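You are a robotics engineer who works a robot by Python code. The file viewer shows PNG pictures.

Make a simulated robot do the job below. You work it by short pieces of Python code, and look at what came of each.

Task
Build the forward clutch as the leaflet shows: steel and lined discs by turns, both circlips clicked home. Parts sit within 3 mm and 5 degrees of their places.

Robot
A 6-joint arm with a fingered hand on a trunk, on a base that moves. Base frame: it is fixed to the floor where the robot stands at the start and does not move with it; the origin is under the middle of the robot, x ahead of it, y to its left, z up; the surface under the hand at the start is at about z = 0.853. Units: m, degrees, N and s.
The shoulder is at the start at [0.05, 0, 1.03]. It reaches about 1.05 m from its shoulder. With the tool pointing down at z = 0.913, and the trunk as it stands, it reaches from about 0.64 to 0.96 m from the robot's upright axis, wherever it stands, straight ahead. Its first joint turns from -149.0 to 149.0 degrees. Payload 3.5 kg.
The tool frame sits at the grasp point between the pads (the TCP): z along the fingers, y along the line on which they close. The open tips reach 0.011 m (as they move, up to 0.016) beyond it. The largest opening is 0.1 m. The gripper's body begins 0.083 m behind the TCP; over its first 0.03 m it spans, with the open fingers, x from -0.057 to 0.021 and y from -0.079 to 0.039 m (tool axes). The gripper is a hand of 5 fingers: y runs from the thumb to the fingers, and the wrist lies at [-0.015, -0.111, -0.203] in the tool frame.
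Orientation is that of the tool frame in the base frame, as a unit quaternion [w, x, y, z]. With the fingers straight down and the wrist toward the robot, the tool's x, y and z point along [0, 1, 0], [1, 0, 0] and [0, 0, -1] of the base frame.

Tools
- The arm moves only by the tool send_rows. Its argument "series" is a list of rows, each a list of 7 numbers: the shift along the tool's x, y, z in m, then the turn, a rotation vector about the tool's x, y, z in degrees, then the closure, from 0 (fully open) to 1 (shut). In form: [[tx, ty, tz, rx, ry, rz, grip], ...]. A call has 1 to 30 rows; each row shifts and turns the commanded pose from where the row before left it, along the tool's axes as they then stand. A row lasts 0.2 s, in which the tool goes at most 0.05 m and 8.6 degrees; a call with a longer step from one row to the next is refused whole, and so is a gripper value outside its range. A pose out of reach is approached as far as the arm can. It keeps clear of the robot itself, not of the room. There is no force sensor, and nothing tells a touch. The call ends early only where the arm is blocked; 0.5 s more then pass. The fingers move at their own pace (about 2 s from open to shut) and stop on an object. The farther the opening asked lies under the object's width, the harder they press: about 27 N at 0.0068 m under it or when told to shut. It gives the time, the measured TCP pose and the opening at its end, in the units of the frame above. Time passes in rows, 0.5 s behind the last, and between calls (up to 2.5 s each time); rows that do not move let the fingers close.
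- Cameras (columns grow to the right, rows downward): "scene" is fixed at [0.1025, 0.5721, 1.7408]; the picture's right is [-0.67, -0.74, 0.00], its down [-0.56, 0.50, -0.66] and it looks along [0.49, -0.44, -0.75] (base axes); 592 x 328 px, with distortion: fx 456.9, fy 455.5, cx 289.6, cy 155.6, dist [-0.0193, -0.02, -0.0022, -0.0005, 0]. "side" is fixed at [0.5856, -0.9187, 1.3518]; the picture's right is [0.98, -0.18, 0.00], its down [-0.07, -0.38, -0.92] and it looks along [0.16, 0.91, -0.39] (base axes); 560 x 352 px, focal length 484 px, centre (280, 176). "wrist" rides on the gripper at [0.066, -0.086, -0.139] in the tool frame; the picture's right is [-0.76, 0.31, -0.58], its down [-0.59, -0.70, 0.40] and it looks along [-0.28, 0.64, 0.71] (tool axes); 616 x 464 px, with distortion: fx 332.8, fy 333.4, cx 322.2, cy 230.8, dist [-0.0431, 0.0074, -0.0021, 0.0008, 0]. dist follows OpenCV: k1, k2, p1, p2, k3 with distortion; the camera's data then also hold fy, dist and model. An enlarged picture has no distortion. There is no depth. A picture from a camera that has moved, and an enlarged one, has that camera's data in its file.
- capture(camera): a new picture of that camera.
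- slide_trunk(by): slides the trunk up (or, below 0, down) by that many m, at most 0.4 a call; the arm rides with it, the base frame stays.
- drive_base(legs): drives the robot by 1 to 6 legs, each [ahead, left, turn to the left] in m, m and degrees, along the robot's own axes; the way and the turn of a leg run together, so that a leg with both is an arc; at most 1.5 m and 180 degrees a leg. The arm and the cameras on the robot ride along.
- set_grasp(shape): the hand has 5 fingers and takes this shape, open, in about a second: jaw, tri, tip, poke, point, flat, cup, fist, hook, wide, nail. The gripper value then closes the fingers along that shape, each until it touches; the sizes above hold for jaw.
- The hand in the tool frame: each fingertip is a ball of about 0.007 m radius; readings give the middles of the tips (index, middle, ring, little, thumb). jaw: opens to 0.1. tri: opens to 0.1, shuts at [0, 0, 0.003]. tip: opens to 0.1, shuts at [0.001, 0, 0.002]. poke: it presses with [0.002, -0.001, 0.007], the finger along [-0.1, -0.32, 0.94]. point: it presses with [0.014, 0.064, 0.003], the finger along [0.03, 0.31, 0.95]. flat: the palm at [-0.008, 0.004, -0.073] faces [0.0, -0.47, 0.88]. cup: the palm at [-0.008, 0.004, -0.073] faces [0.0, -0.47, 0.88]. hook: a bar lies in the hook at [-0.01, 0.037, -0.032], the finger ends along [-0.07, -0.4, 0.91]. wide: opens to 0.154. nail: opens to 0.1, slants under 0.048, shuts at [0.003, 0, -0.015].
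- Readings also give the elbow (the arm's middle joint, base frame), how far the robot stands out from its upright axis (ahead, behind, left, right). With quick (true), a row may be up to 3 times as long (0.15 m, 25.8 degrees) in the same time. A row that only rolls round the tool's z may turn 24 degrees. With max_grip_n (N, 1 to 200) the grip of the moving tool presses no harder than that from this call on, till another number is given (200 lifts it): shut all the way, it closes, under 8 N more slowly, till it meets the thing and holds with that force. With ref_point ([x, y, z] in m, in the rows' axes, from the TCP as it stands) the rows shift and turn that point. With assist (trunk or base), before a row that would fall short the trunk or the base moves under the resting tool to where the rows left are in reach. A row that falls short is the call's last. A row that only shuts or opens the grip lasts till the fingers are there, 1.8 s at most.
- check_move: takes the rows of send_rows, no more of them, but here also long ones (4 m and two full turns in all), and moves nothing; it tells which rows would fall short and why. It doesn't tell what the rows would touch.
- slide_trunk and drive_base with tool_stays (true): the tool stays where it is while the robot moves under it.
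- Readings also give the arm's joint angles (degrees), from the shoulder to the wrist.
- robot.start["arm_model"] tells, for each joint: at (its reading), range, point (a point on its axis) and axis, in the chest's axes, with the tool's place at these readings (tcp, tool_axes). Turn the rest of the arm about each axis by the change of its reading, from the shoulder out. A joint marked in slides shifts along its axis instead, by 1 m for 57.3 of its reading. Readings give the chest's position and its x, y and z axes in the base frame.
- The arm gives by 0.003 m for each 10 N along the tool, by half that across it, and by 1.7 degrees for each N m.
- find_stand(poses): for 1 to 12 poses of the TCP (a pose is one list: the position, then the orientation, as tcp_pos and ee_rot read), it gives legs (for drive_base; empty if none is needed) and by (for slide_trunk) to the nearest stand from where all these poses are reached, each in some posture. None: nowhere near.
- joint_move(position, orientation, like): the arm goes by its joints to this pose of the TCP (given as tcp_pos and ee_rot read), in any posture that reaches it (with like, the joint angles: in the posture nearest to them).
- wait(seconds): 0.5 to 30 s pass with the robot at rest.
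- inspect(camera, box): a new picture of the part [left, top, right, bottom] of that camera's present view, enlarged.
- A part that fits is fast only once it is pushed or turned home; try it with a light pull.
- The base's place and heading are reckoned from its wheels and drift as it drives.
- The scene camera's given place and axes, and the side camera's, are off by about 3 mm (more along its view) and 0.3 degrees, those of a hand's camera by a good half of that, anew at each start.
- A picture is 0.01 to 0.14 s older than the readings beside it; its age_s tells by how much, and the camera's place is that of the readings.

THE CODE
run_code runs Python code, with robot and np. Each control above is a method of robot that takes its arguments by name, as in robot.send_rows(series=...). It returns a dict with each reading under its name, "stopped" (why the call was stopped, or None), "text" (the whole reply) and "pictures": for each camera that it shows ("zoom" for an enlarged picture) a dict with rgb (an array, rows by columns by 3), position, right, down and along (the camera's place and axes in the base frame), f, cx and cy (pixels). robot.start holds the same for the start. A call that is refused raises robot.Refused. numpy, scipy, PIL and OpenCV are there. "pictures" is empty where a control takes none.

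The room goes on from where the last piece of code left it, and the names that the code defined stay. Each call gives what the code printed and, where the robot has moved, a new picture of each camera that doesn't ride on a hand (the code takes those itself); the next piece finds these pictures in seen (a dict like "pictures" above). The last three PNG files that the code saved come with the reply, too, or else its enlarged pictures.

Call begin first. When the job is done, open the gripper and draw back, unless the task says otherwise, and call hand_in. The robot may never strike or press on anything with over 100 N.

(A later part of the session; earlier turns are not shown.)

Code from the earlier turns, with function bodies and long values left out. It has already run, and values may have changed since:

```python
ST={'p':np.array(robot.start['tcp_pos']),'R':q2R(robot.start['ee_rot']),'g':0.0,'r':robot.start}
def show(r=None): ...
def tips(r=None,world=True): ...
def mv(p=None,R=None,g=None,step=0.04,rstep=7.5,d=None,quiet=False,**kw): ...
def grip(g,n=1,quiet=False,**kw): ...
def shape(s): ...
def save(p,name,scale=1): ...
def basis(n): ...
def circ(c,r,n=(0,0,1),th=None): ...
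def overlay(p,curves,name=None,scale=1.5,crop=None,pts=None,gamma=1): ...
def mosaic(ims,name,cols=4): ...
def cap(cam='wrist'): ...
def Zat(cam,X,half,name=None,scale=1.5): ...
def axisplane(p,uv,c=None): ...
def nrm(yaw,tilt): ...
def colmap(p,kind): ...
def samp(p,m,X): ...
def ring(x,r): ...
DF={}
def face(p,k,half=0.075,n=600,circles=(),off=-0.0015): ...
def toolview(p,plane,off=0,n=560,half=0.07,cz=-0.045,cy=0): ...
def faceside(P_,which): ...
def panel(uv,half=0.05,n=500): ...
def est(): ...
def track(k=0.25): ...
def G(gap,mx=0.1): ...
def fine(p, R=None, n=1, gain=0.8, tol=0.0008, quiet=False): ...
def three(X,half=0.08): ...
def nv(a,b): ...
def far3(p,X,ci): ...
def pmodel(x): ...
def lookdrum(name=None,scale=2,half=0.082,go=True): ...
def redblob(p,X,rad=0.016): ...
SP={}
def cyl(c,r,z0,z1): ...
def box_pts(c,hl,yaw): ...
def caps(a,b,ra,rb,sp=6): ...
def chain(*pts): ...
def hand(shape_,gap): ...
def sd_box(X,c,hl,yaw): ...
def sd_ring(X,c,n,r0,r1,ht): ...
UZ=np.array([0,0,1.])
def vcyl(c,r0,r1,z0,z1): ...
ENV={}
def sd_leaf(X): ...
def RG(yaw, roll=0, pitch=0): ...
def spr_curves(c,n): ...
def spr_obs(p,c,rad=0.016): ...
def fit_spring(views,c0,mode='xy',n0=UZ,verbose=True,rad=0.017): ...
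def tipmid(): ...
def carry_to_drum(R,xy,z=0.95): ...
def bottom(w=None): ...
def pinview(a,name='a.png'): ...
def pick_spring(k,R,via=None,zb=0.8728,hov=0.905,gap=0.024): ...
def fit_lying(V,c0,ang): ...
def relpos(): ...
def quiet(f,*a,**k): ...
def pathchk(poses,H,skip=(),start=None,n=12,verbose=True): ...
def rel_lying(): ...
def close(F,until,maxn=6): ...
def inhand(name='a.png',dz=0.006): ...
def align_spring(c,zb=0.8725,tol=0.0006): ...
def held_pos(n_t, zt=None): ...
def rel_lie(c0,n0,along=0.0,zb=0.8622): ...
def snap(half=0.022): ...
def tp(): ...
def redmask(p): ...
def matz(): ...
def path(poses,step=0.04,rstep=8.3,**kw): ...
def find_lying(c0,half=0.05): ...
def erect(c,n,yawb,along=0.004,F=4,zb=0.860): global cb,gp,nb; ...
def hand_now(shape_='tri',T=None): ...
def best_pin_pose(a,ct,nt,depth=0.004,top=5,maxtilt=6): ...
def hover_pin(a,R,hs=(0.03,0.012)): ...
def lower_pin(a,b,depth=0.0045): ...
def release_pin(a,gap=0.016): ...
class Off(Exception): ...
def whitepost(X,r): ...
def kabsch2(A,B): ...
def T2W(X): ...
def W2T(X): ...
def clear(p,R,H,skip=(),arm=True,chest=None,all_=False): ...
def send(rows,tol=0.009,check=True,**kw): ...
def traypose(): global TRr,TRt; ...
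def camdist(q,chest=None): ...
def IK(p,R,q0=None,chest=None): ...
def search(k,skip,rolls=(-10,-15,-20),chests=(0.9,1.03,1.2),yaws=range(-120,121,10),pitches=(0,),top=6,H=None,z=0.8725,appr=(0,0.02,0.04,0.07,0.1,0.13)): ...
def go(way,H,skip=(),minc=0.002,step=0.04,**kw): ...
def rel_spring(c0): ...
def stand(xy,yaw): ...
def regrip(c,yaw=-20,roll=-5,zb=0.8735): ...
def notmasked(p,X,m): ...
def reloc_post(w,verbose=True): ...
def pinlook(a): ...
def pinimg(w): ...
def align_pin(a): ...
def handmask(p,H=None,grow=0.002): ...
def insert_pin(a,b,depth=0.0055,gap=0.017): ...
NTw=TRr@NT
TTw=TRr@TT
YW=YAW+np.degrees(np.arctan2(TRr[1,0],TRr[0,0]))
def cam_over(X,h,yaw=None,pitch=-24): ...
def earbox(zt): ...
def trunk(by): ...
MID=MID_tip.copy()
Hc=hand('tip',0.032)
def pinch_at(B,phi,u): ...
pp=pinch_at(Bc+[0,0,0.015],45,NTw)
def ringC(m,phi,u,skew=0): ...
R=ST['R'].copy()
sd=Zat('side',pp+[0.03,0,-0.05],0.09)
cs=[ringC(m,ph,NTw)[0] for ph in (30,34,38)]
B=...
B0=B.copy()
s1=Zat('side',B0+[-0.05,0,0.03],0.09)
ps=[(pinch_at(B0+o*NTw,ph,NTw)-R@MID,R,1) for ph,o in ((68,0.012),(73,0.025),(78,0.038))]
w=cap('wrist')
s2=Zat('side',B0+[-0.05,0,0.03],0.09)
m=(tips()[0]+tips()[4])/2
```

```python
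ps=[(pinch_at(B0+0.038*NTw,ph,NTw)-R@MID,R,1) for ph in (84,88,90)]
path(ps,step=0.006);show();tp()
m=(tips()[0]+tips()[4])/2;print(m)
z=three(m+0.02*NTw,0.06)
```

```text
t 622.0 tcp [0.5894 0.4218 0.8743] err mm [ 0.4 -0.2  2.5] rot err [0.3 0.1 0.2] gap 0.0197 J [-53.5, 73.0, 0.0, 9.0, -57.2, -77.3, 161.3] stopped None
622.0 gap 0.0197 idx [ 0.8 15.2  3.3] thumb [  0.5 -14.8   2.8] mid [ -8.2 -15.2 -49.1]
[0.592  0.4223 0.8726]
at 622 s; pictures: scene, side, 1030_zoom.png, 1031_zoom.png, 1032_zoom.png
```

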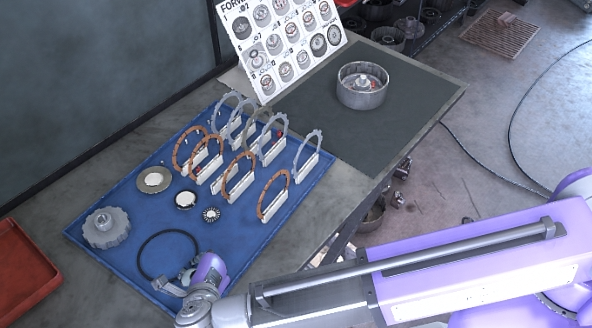

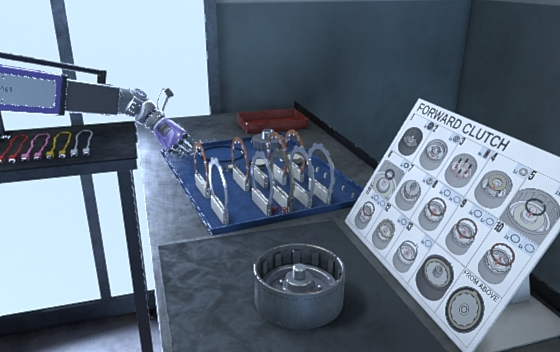

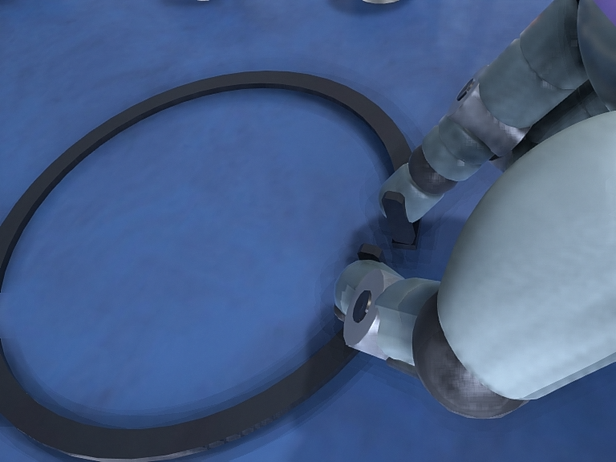

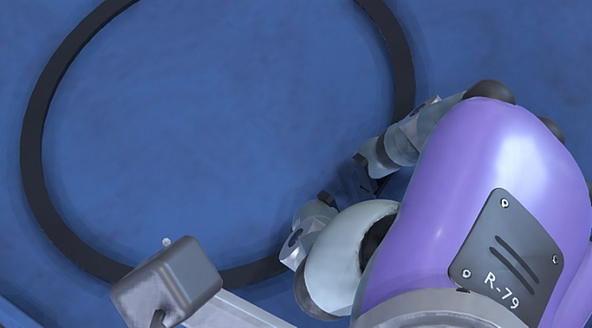

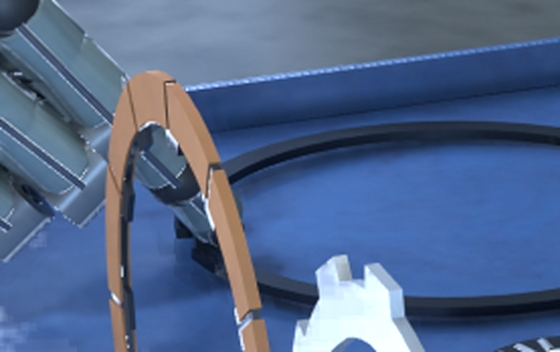

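```python
grip(G(0.036),3)
mv(d=[-0.005,0,0.03],step=0.01,quiet=True);mv(d=[0,0,0.08]);
CL=m+0.0633*NTw;CL[2]=0.858
z=three(CL,0.09)
```

```text
gap 0.034 tips [-0.0007, 0.0251, 0.0043] [-0.0089, -0.0122, -0.0335] [0.0, -0.0259, 0.0032]
t 626.3 tcp [0.5851 0.4192 0.9823] err mm [ 1.1 -2.8  0.5] rot err [0.5 0.4 0.1] gap 0.034 J [-53.7, 82.9, 0.0, 7.4, -55.5, -83.0, 153.0] stopped None
at 626 s; pictures: scene, side, 1039_zoom.png, 1040_zoom.png, 1041_zoom.png
```

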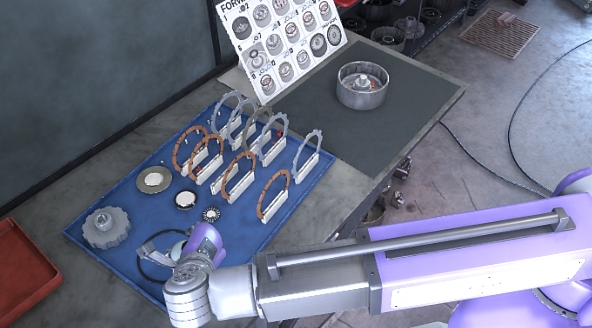

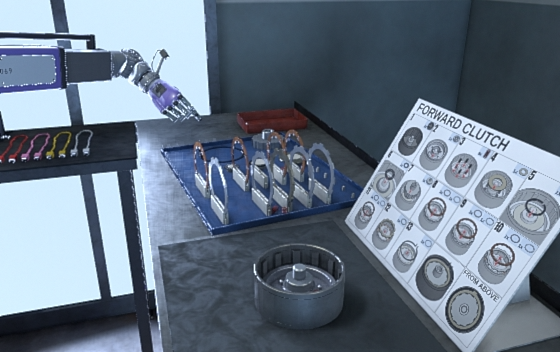

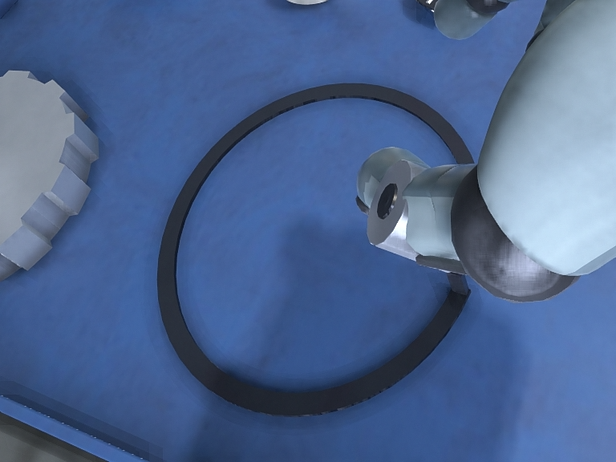

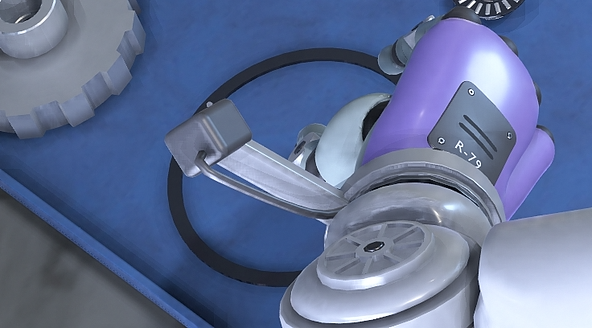

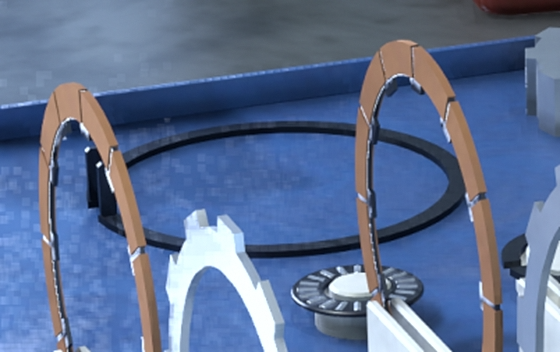

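```python
print(ST['r']['chest position'])
ENV['Cflat']=vcyl(CL,0.059,0.067,0.855,0.859);EARS=m.copy();ENV['earsflat']=vcyl(EARS,0,0.012,0.855,0.878)
```

```text
[0.0002, 0.0023, 1.195]
at 626 s; pictures: none, as the robot has not moved
```

```python
Ht=hand('tip',0.034)
mv(d=[0.03,0,0.08],quiet=True)
p,R=cam_over(T2W(np.r_[DF['C'][:2],0.86])+0.045*NTw,1.22)
print(p,IK(p,R,ST['r']['joint angles']))
# rotate in place high up, in two steps
pm=np.array([0.72,0.33,1.09])
print(pathchk([(pm,RG(-40,20,-10)),(p,R)],Ht))
```

```text
[0.8153 0.1729 1.0557] (array([-11.4,  96.8,   0. ,  16.7,   0.6, -83.8,  -2.3]), True)
path clearance (0.0682, 'S4', (1, 24, 3), array([0.815, 0.173, 1.056])) IK bad [] 0 end q [-11.4  96.8   0.   16.7   0.6 -83.8  -2.3]
(0.0682, True)
at 627 s; pictures: scene, side
```

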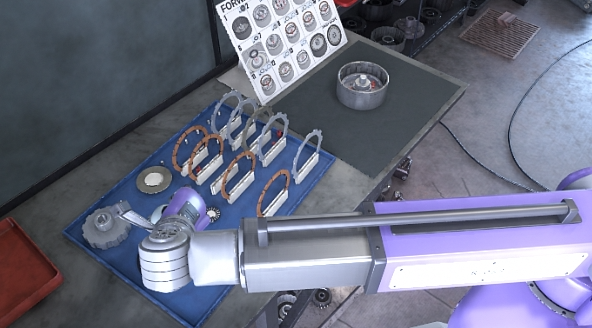

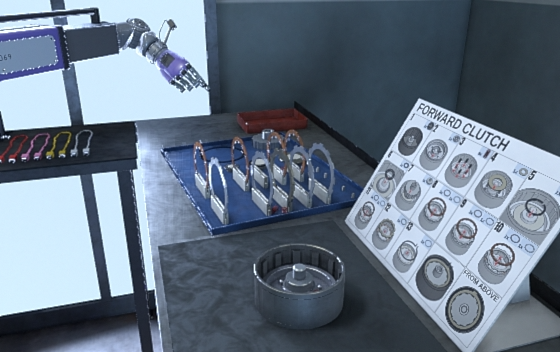

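```python
go([(pm,RG(-40,20,-10)),(p,R)],Ht);track();show()
w=cap('wrist');save(w,'a.png',1.6)
wf=Zat('wrist',SP['f']-0.02*NTw,0.08,'b.png',1.6)
wb=Zat('wrist',[0.752,0.045,0.86],0.07,'c.png',1.6)
```

```text
path clearance (0.0682, 'S4', (1, 24, 3), array([0.815, 0.173, 1.056])) IK bad [] 0 end q [-11.4  96.8   0.   16.7   0.6 -83.8  -2.3]
t 632.3 tcp [0.814  0.1725 1.0546] err mm [-1.  -0.3 -0.8] rot err [0.2 0.2 0.3] gap 0.034 J [-11.4, 96.9, 0.0, 16.5, 1.0, -84.0, -2.6] stopped None
at 632 s; pictures: scene, side, a.png, b.png, c.png
```

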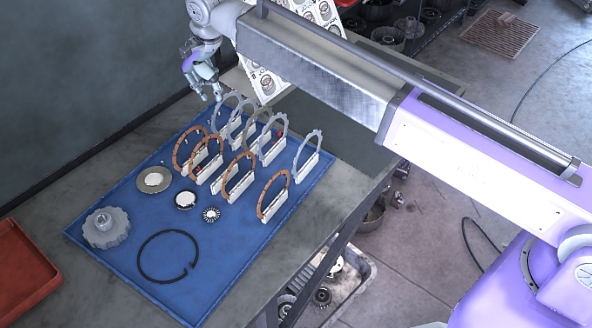

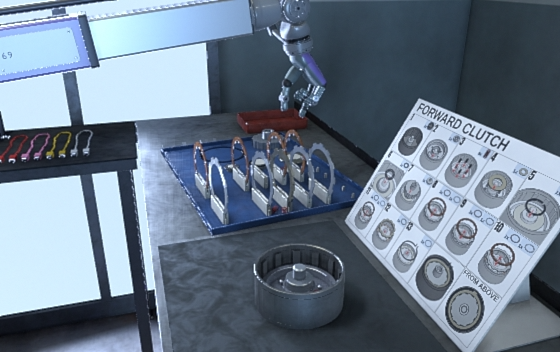

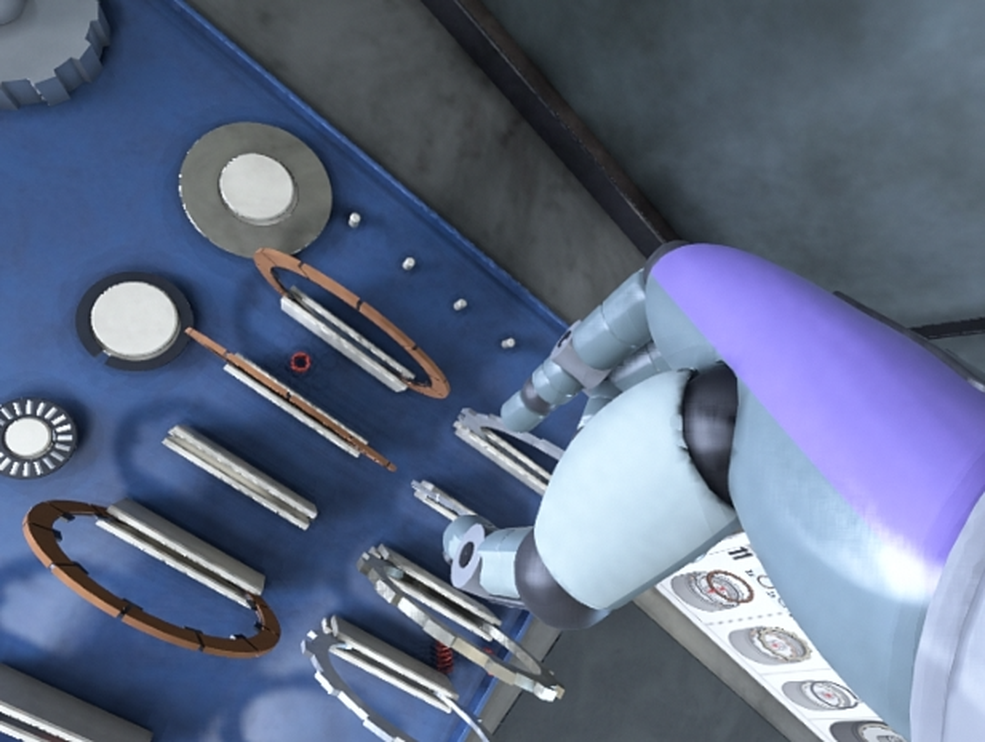

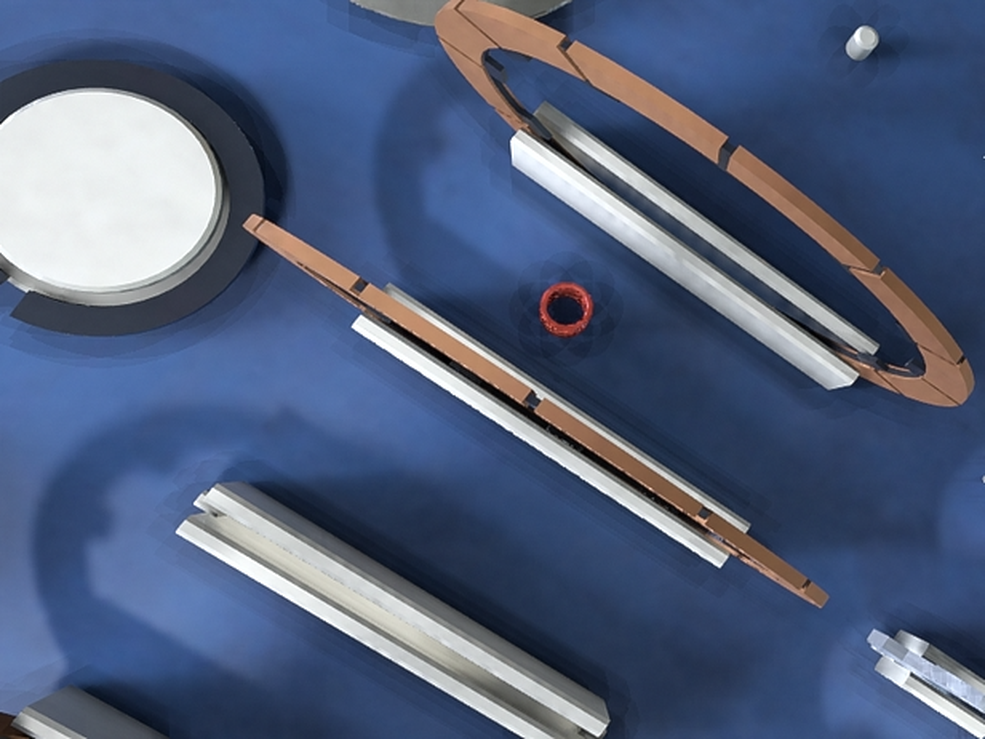

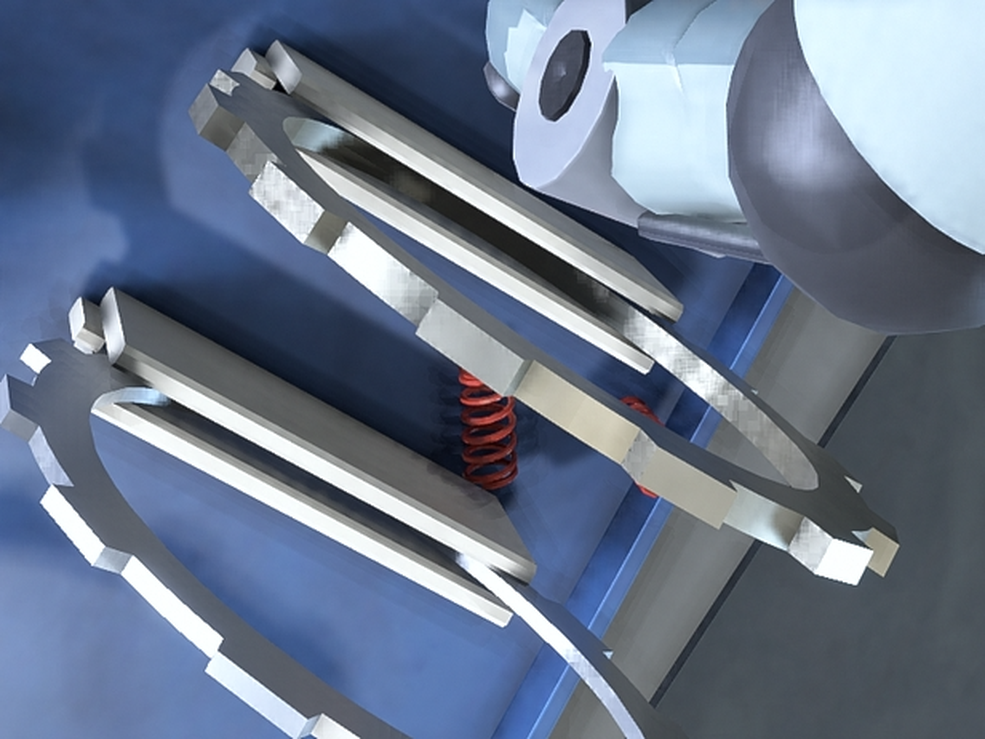

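```python
w0=w
def dcw(k): return T2W(DF[k][:3])
for k in DF: print(k,dcw(k).round(4))
cs=[circ(dcw('L4')-NTw*0.00125,0.062,NTw),circ(dcw('L3')-NTw*0.00125,0.062,NTw),np.array([dcw('C')*[1,1,0]+[0,0,0.884]+t*TTw for t in np.linspace(-0.045,0.045,30)])]
overlay(wf,cs,'a.png',1.6);
```

```text
L1 [0.5875 0.1833 0.9196]
L2 [0.6843 0.2067 0.9184]
L3 [0.7816 0.2314 0.919 ]
L4 [0.8301 0.2433 0.9183]
S1 [0.6201 0.0476 0.9261]
S2 [0.718  0.0703 0.9239]
S3 [0.8155 0.0931 0.9252]
S4 [0.8645 0.1055 0.9243]
E [0.7668 0.0817 0.9245]
C [0.7334 0.2194 0.9235]
at 632 s; pictures: a.png
```

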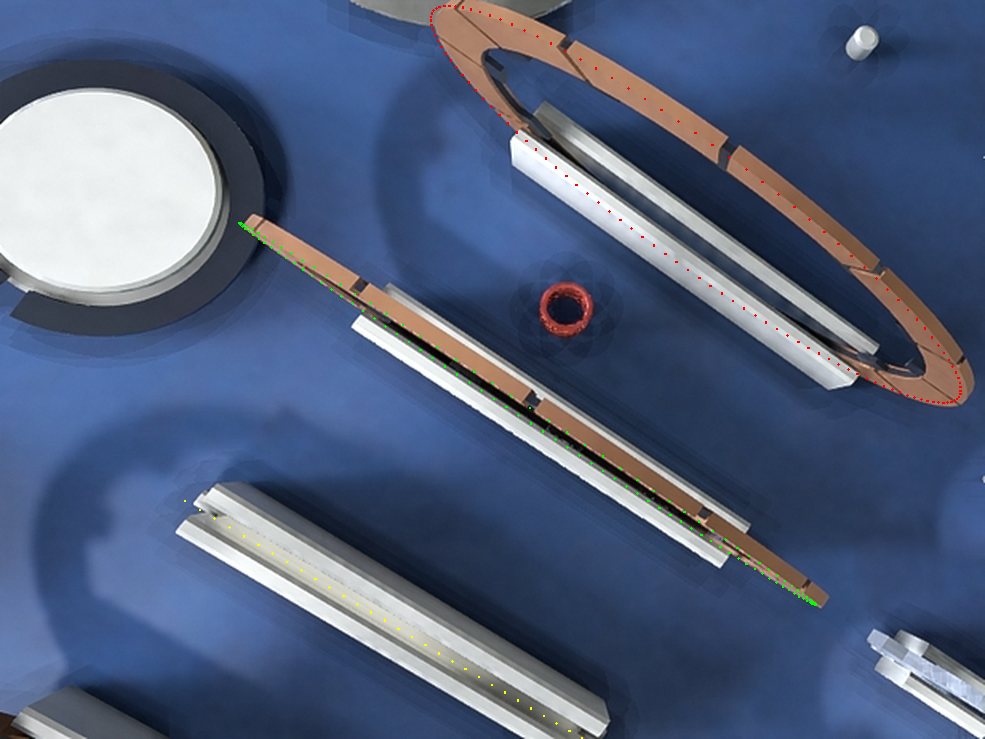

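```python
shape('tri');grip(G(0.022),3,max_grip_n=200);MIDd=np.array([0,0,0.003])
Rd=RG(YW,0,0);Hd=hand_now()
def disc_top(c,r=0.056): return np.array(c)+[0,0,r]
c4=dcw('L4')+0.001*NTw-0.001*TTw
pg=disc_top(c4)-Rd@MIDd
print(clear(pg,Rd,Hd,skip=('L4',),all_=True),IK(pg,Rd,ST['r']['joint angles']),IK(pg+[0,0,0.15],Rd,ST['r']['joint angles']))
go([(pg+[0,0,0.06],Rd),(pg+[0,0,0.022],Rd)],Hd);track();show()
V=three(disc_top(c4),0.05)
mosaic([overlay(v,[circ(c4-NTw*0.00125,0.062,NTw)],scale=1,pts=tips()[[0,1,4]]) for v in V],'a.png',2)
```

```text
gap 0.0211 tips [0.0079, 0.0174, 0.0042] [-0.0091, 0.0174, 0.0039] [0.0, -0.0189, 0.0039]
[(0.0144, 'L3', (0, -30, -17)), (0.0622, 'S4', (-48, 14, -47)), (0.0804, 'S3', (0, -19, 4)), (0.0827, 'rackL4', (8, 17, 4))] (array([-16.7,  88.9,   0. ,  12.9,  -2.2, -52. ,   3.7]), True) (array([-16.6, 101. ,   0. ,  13.7,  -1.9, -64. ,   3.2]), True)
path clearance (0.0143, 'L4', (0, -19, 4), array([0.831, 0.243, 0.999])) IK bad [] 0 end q [-16.7  90.7   0.   12.9  -2.1 -53.8   3.6]
t 637.5 tcp [0.8315 0.2441 0.9977] err mm [ 0.1  1.1 -1.2] rot err [0.3 0.1 0.2] gap 0.0212 J [-16.6, 90.7, 0.0, 12.9, -1.5, -53.8, 3.2] stopped None
at 637 s; pictures: scene, side, a.png
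```

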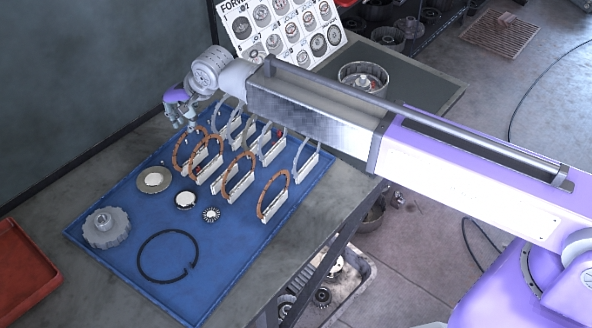

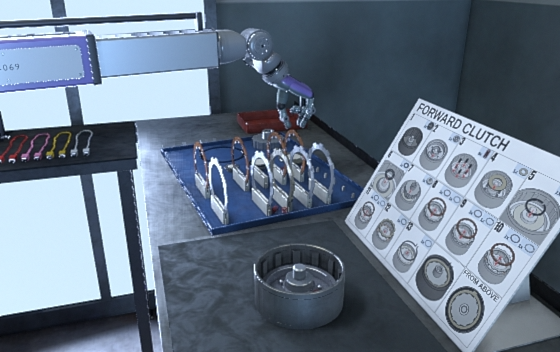

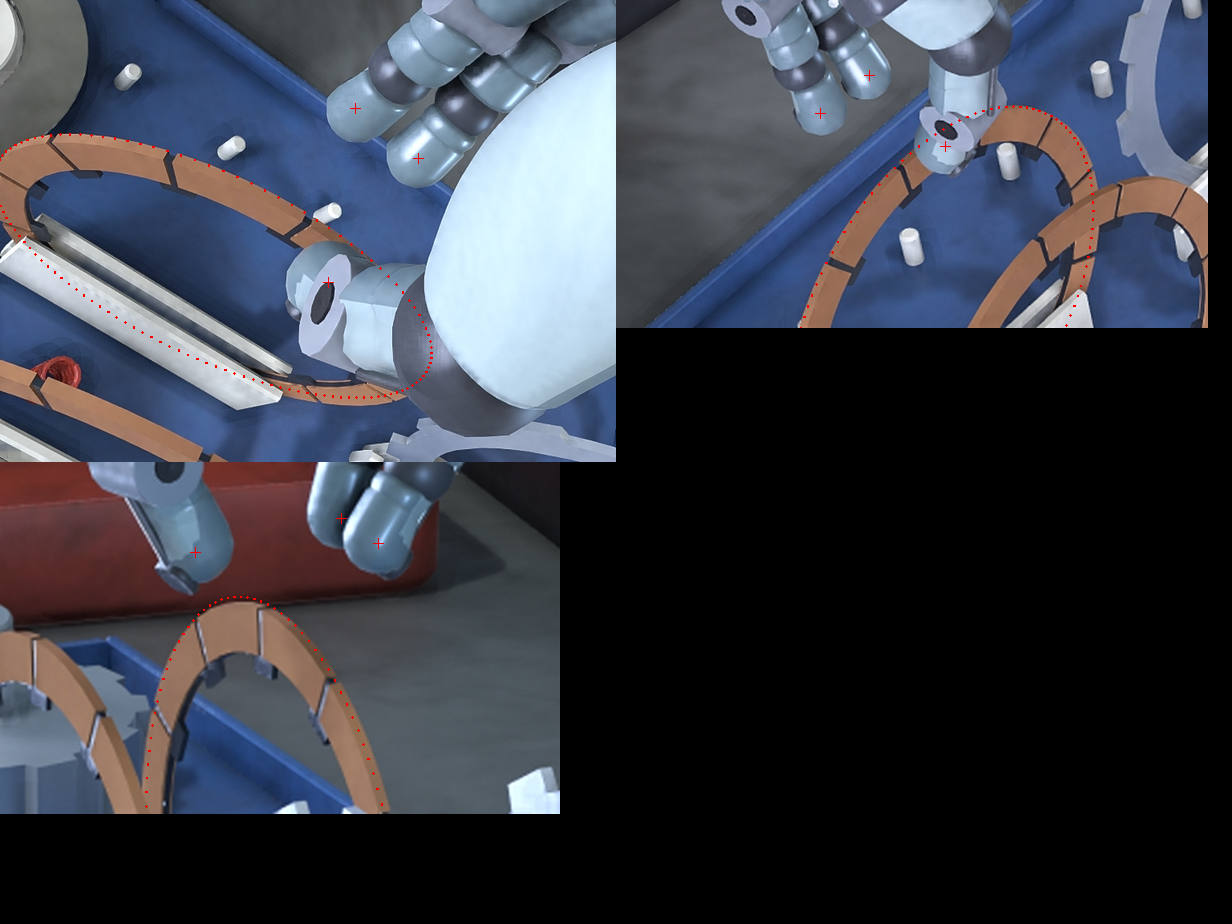

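```python
c4=c4-[0,0,0.001];pg=disc_top(c4)-Rd@MIDd
mv(pg,Rd,step=0.008,quiet=True);fine(pg,Rd,n=2,gain=0.6)
for i in range(3): grip(1,1,max_grip_n=15,quiet=True);tp()
show()
V=three(disc_top(c4)-[0,0,0.01],0.04)
mosaic([overlay(v,[circ(c4-NTw*0.00125,0.062,NTw)],scale=1,pts=tips()[[0,1,4]]) for v in V],'a.png',2)
```

```text
fine err mm [-0.1 -0.2  0.7] rot [-0.15  0.01 -0.23]
641.2 gap 0.0043 idx [9.2 8.9 2.8] thumb [-0.4 -8.8  3.3] mid [-7.1  6.9  4.1]
641.9 gap 0.0011 idx [8.6 5.8 2. ] thumb [-0.4 -8.8  3.3] mid [-9.7  7.   2.8]
642.7 gap 0.0015 idx [7.7 4.8 1.9] thumb [ 0.1 -7.1  1.7] mid [-9.6  5.5  3.4]
t 642.7 tcp [0.8319 0.2423 0.9771] err mm [ 0.6 -0.3  0.8] rot err [-0.2 -0.  -0.2] gap 0.0015 J [-16.6, 89.0, 0.0, 12.9, -2.4, -52.0, 3.9] stopped None
at 643 s; pictures: scene, side, a.png
```

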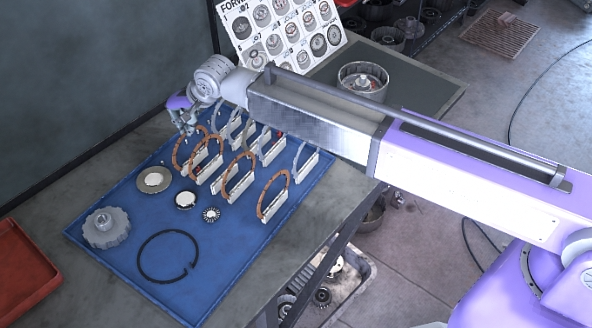

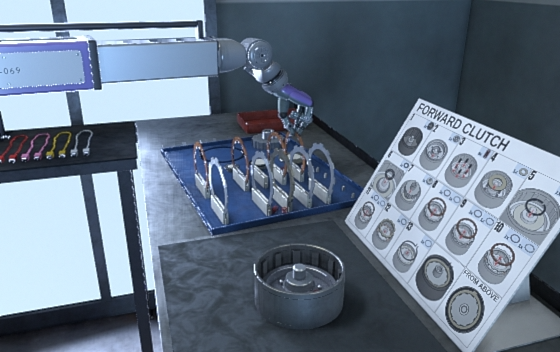

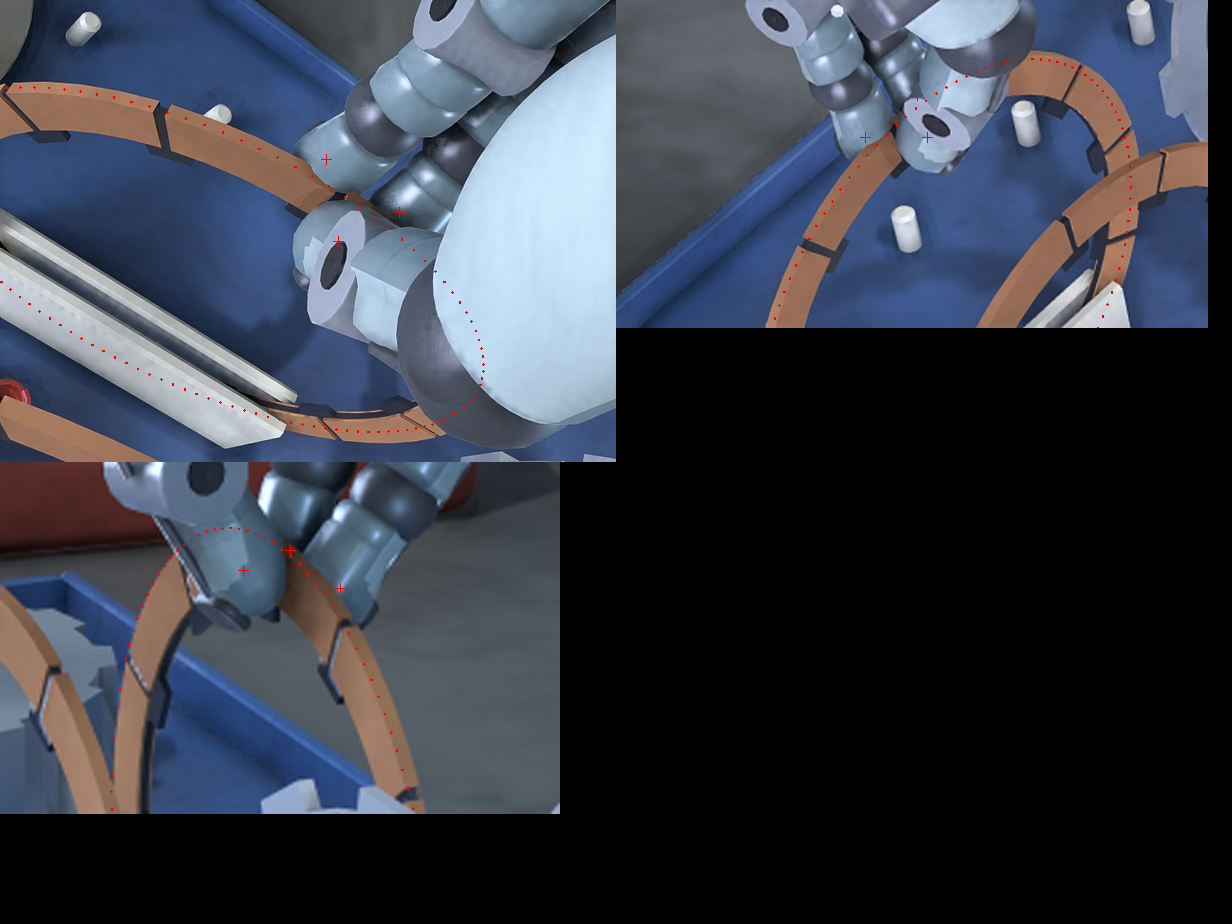

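```python
mv(d=[0,0,0.012],step=0.004,quiet=True);tp()
mv(d=[0,0,0.03],step=0.008,quiet=True);tp()
mv(d=[0,0,0.10],step=0.02);track();tp()
def disc_model(c0,n0,radii,off=-0.00125,th=None):
    c0=np.array(c0,float);n0=np.array(n0,float);a,b=basis(n0)
    def un(x):
        n=n0+(a*x[3]+b*x[4])*15;n/=np.linalg.norm(n);return c0+x[:3],n
    def model(x):
        c,n=un(x);return [circ(c+n*off,r,n,th) for r in radii]
    return un,model
cg=ST['mp']+ST['mR']@[0,0,0.003+0.056]
V=[Zat('wrist',cg,0.085),Zat('scene',cg,0.085),Zat('side',cg,0.085)]
mosaic([overlay(v,[circ(cg-NTw*0.00125,r,NTw) for r in (0.062,0.0505)],scale=1) for v in V],'a.png',2)
```

```text
643.6 gap 0.0015 idx [7.7 4.8 1.9] thumb [ 0.1 -7.1  1.7] mid [-9.6  5.5  3.4]
644.8 gap 0.0015 idx [7.7 4.8 1.9] thumb [ 0.1 -7.1  1.7] mid [-9.6  5.5  3.4]
t 646.3 tcp [0.8309 0.2415 1.12  ] err mm [-0.4 -1.1  1.7] rot err [0.2 0.4 0.2] gap 0.0015 J [-16.3, 100.5, 0.0, 13.6, -1.3, -63.7, 2.6] stopped None
646.3 gap 0.0015 idx [7.7 4.8 1.9] thumb [ 0.1 -7.1  1.7] mid [-9.6  5.5  3.4]
at 646 s; pictures: scene, side, a.png
```

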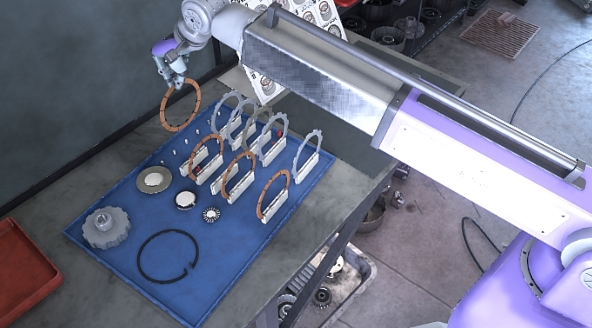

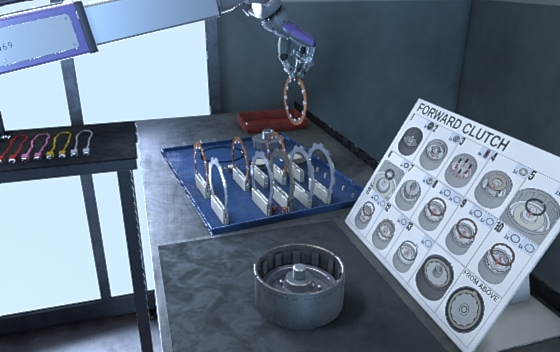

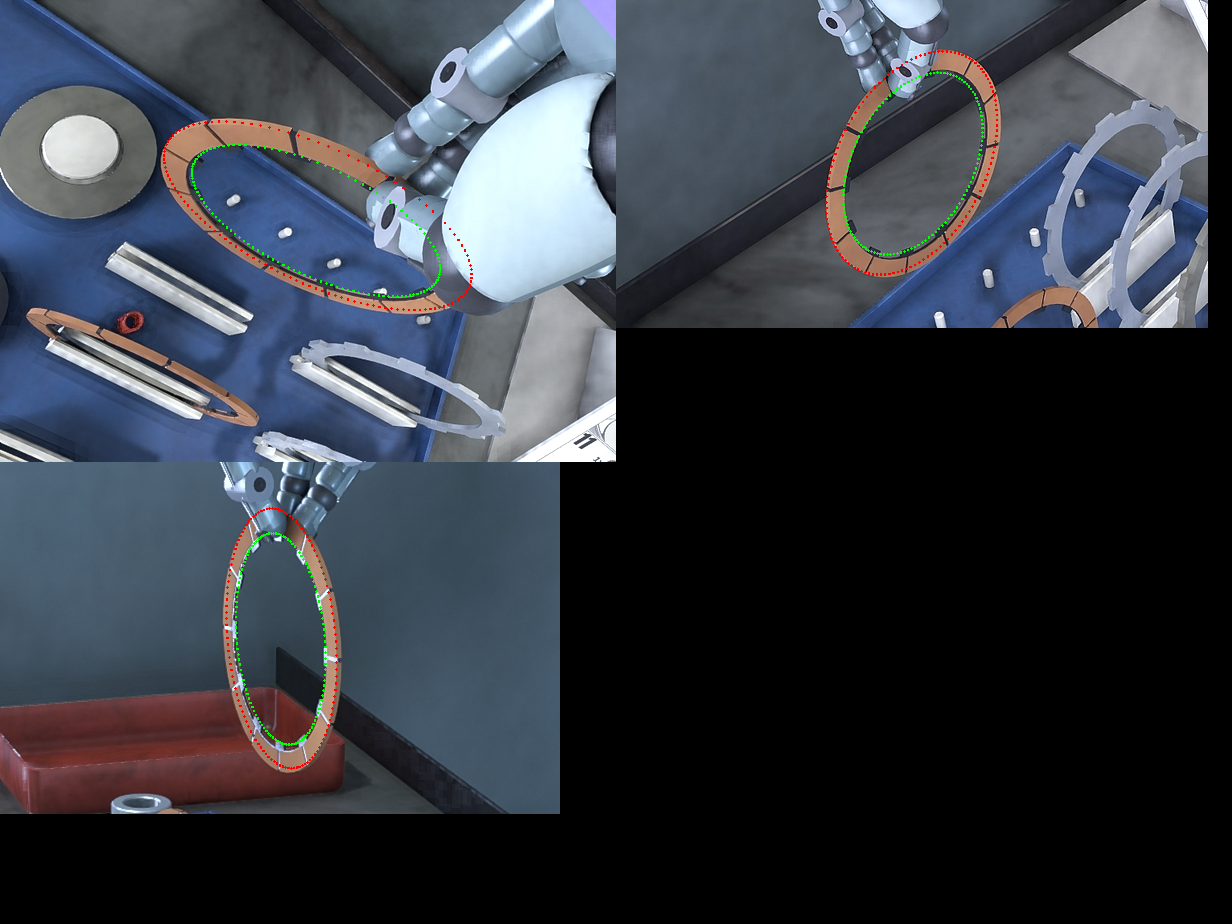

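```python
cC=np.r_[dcw('C')[:2],0.9173]+0.0005*NTw-0.002*TTw
pC=disc_top(cC)-Rd@MIDd
mv(np.r_[pC[:2],ST['p'][2]],Rd,step=0.025,quiet=True)
mv(pC+[0,0,0.037],Rd,step=0.02,quiet=True);track();fine(pC+[0,0,0.037],Rd,n=2,gain=0.6)
cg=ST['ep']+ST['eR']@[0,0,0.059]
bt=cg-[0,0,0.062]
V=[Zat('wrist',bt,0.06),Zat('scene',bt,0.05),Zat('side',bt,0.04)]
sl=np.array([np.r_[cC[:2],0.884]+t*TTw for t in np.linspace(-0.04,0.04,21)])
mosaic([overlay(v,[circ(cg-NTw*0.00125,0.062,NTw),sl],scale=1.2) for v in V],'a.png',2)
```

```text
fine err mm [0.5 0.3 0.9] rot [ 0.13  0.07 -0.12]
at 650 s; pictures: scene, side, a.png
```

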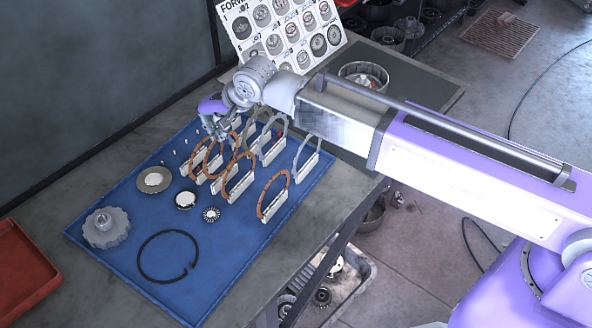

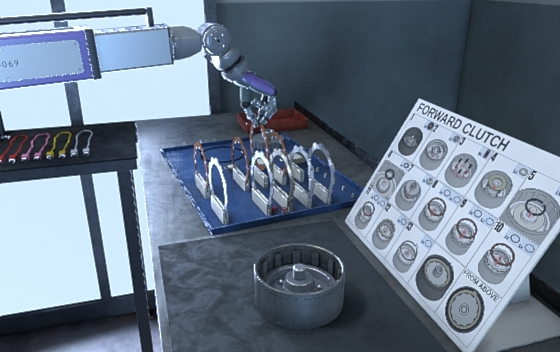

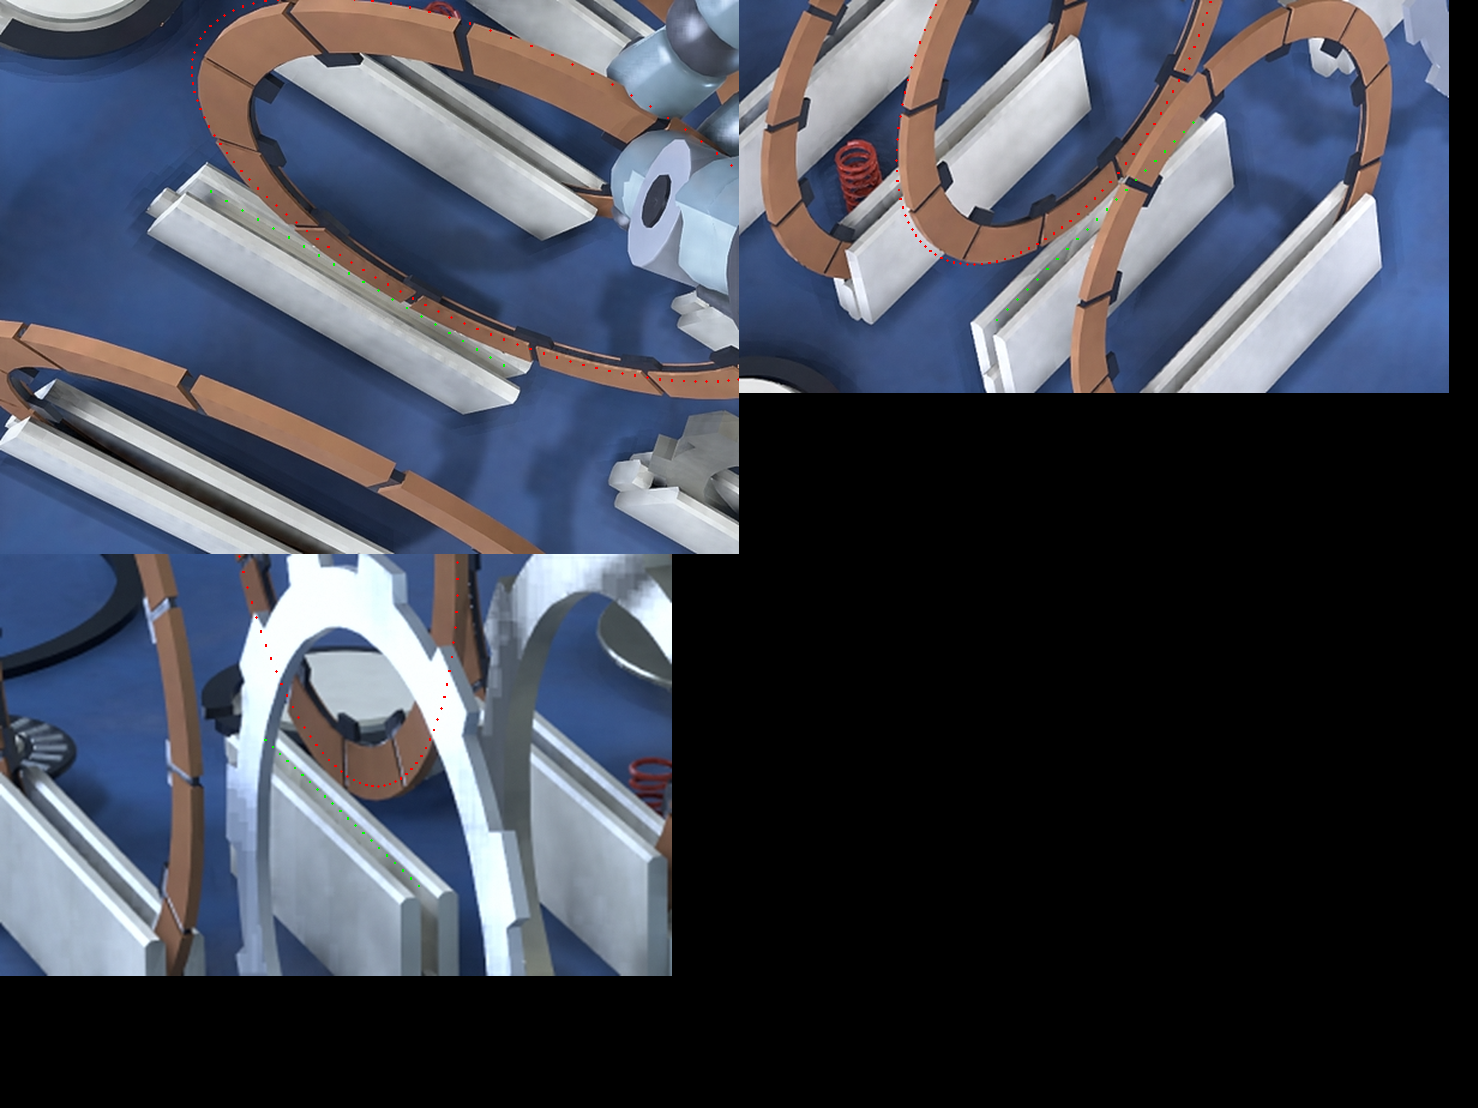

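```python
mv(d=0.0025*TTw+[0,0,-0.0065],step=0.004,quiet=True);est()
cg=ST['ep']+ST['eR']@[-0.002,0,0.0598];bt=cg-[0,0,0.062];print(bt,(bt-cC)@NTw,(bt-cC)@TTw)
V=[Zat('wrist',bt,0.035),Zat('side',bt,0.025)]
mosaic([overlay(v,[circ(cg-NTw*0.00125,0.062,NTw),sl],scale=1.2) for v in V],'a.png',2)
```

```text
[0.7335 0.2181 0.8861] -0.0007666772014652327 0.0008054477906771873
at 651 s; pictures: scene, side, a.png
```

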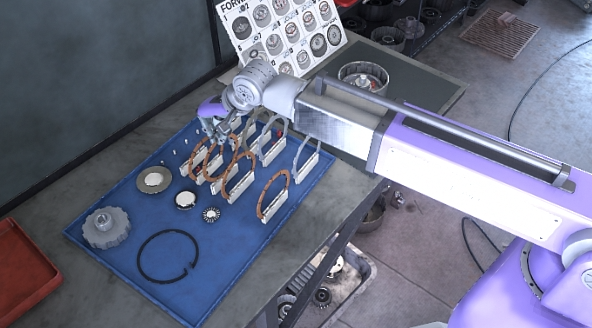

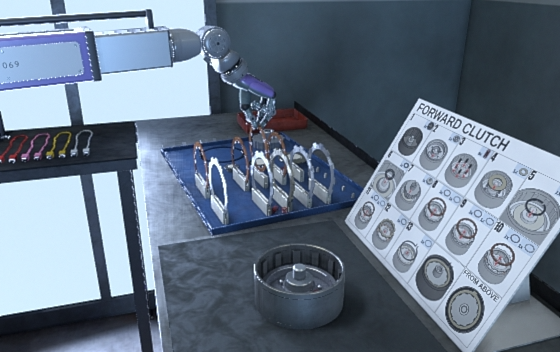

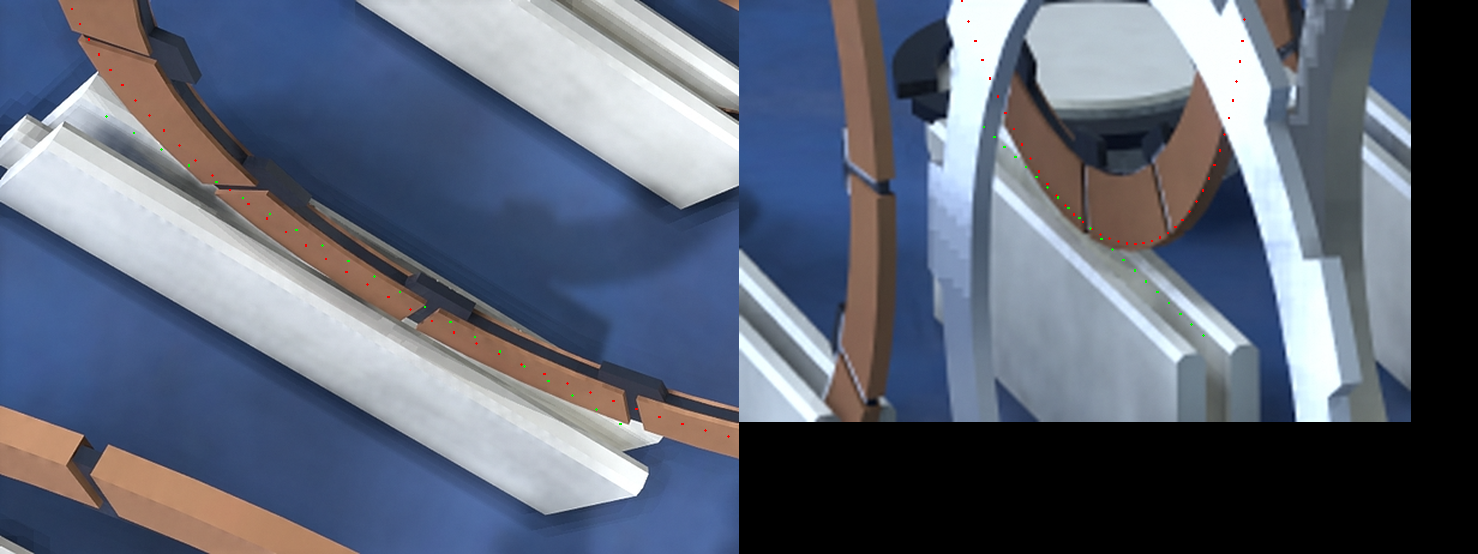

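```python
mv(d=[0,0,-0.010],step=0.003);tp();est()
cg=ST['ep']+ST['eR']@[-0.002,0,0.0598];bt=cg-[0,0,0.062];print(bt)
V=[Zat('wrist',bt+[0,0,0.015],0.05),Zat('side',bt+[0,0,0.01],0.03)]
mosaic([overlay(v,[circ(cg-NTw*0.00125,0.062,NTw),sl],scale=1.2) for v in V],'a.png',2)
```

```text
t 652.3 tcp [0.7341 0.2188 0.9968] err mm [ 0.3 -1.2 -0. ] rot err [ 0.2  0.1 -0.1] gap 0.001 J [-17.0, 90.7, 0.0, 7.2, -2.3, -53.8, 4.2] stopped None
652.3 gap 0.001 idx [7.6 4.3 1.5] thumb [-3.8 -4.9  1. ] mid [-9.6  3.8  2. ]
[0.7344 0.2183 0.875 ]
at 652 s; pictures: scene, side, a.png
```

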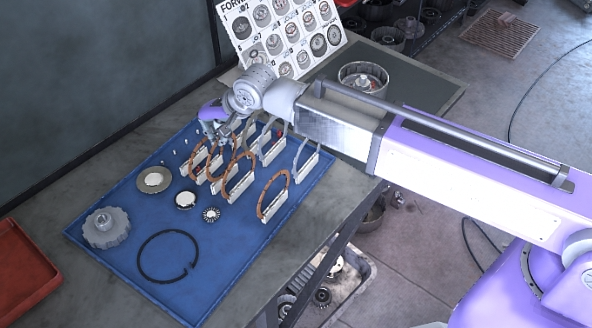

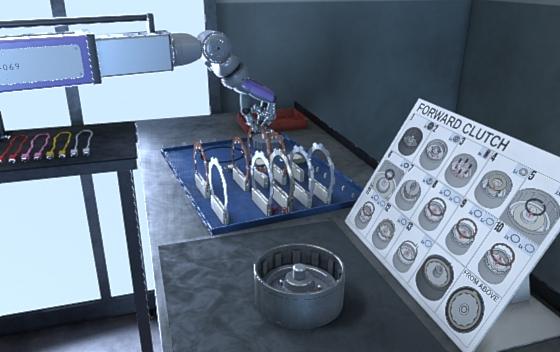

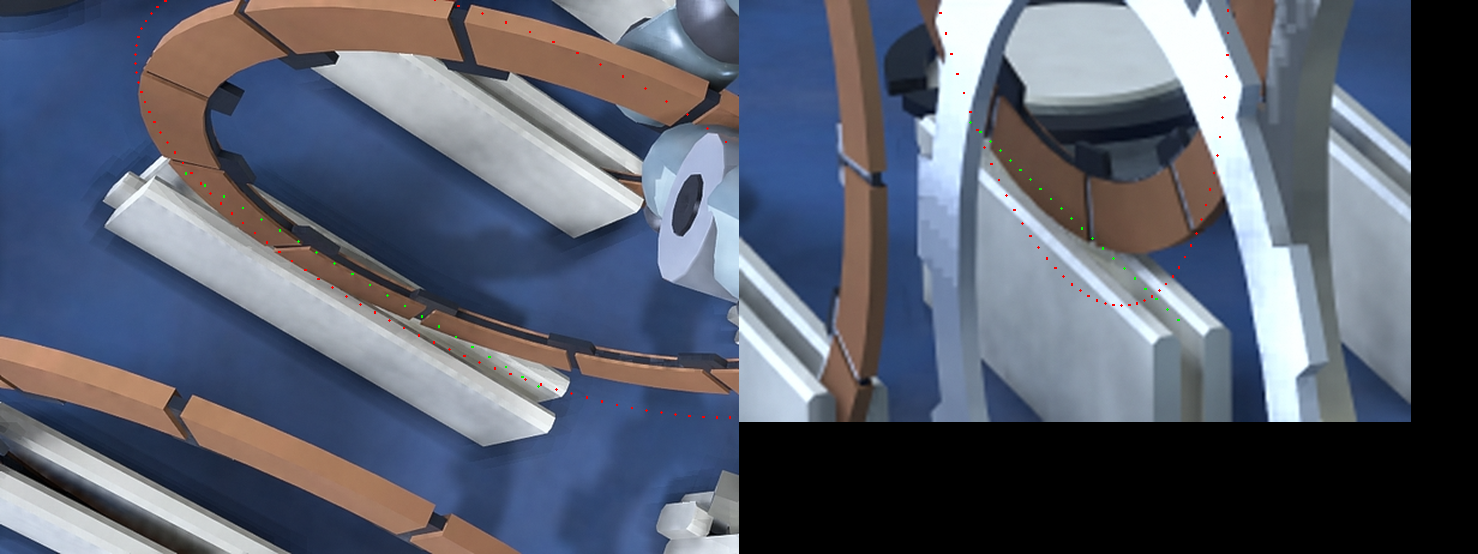

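```python
cg=ST['ep']+ST['eR']@[-0.002,0,0.051]
V=[Zat('wrist',cg,0.085),Zat('scene',cg,0.075),Zat('side',cg,0.075)]
mosaic([overlay(v,[circ(cg-NTw*0.00125,0.062,NTw),sl],scale=1.25) for v in V],'a.png',2)
top=ST['mp']
V2=[Zat('wrist',top,0.035),Zat('scene',top,0.03),Zat('side',top,0.025),Zat('scene',cg-[0,0,0.06],0.035)]
mosaic([v['rgb'] for v in V2],'b.png',2)
```

```text
at 652 s; pictures: a.png, b.png
```

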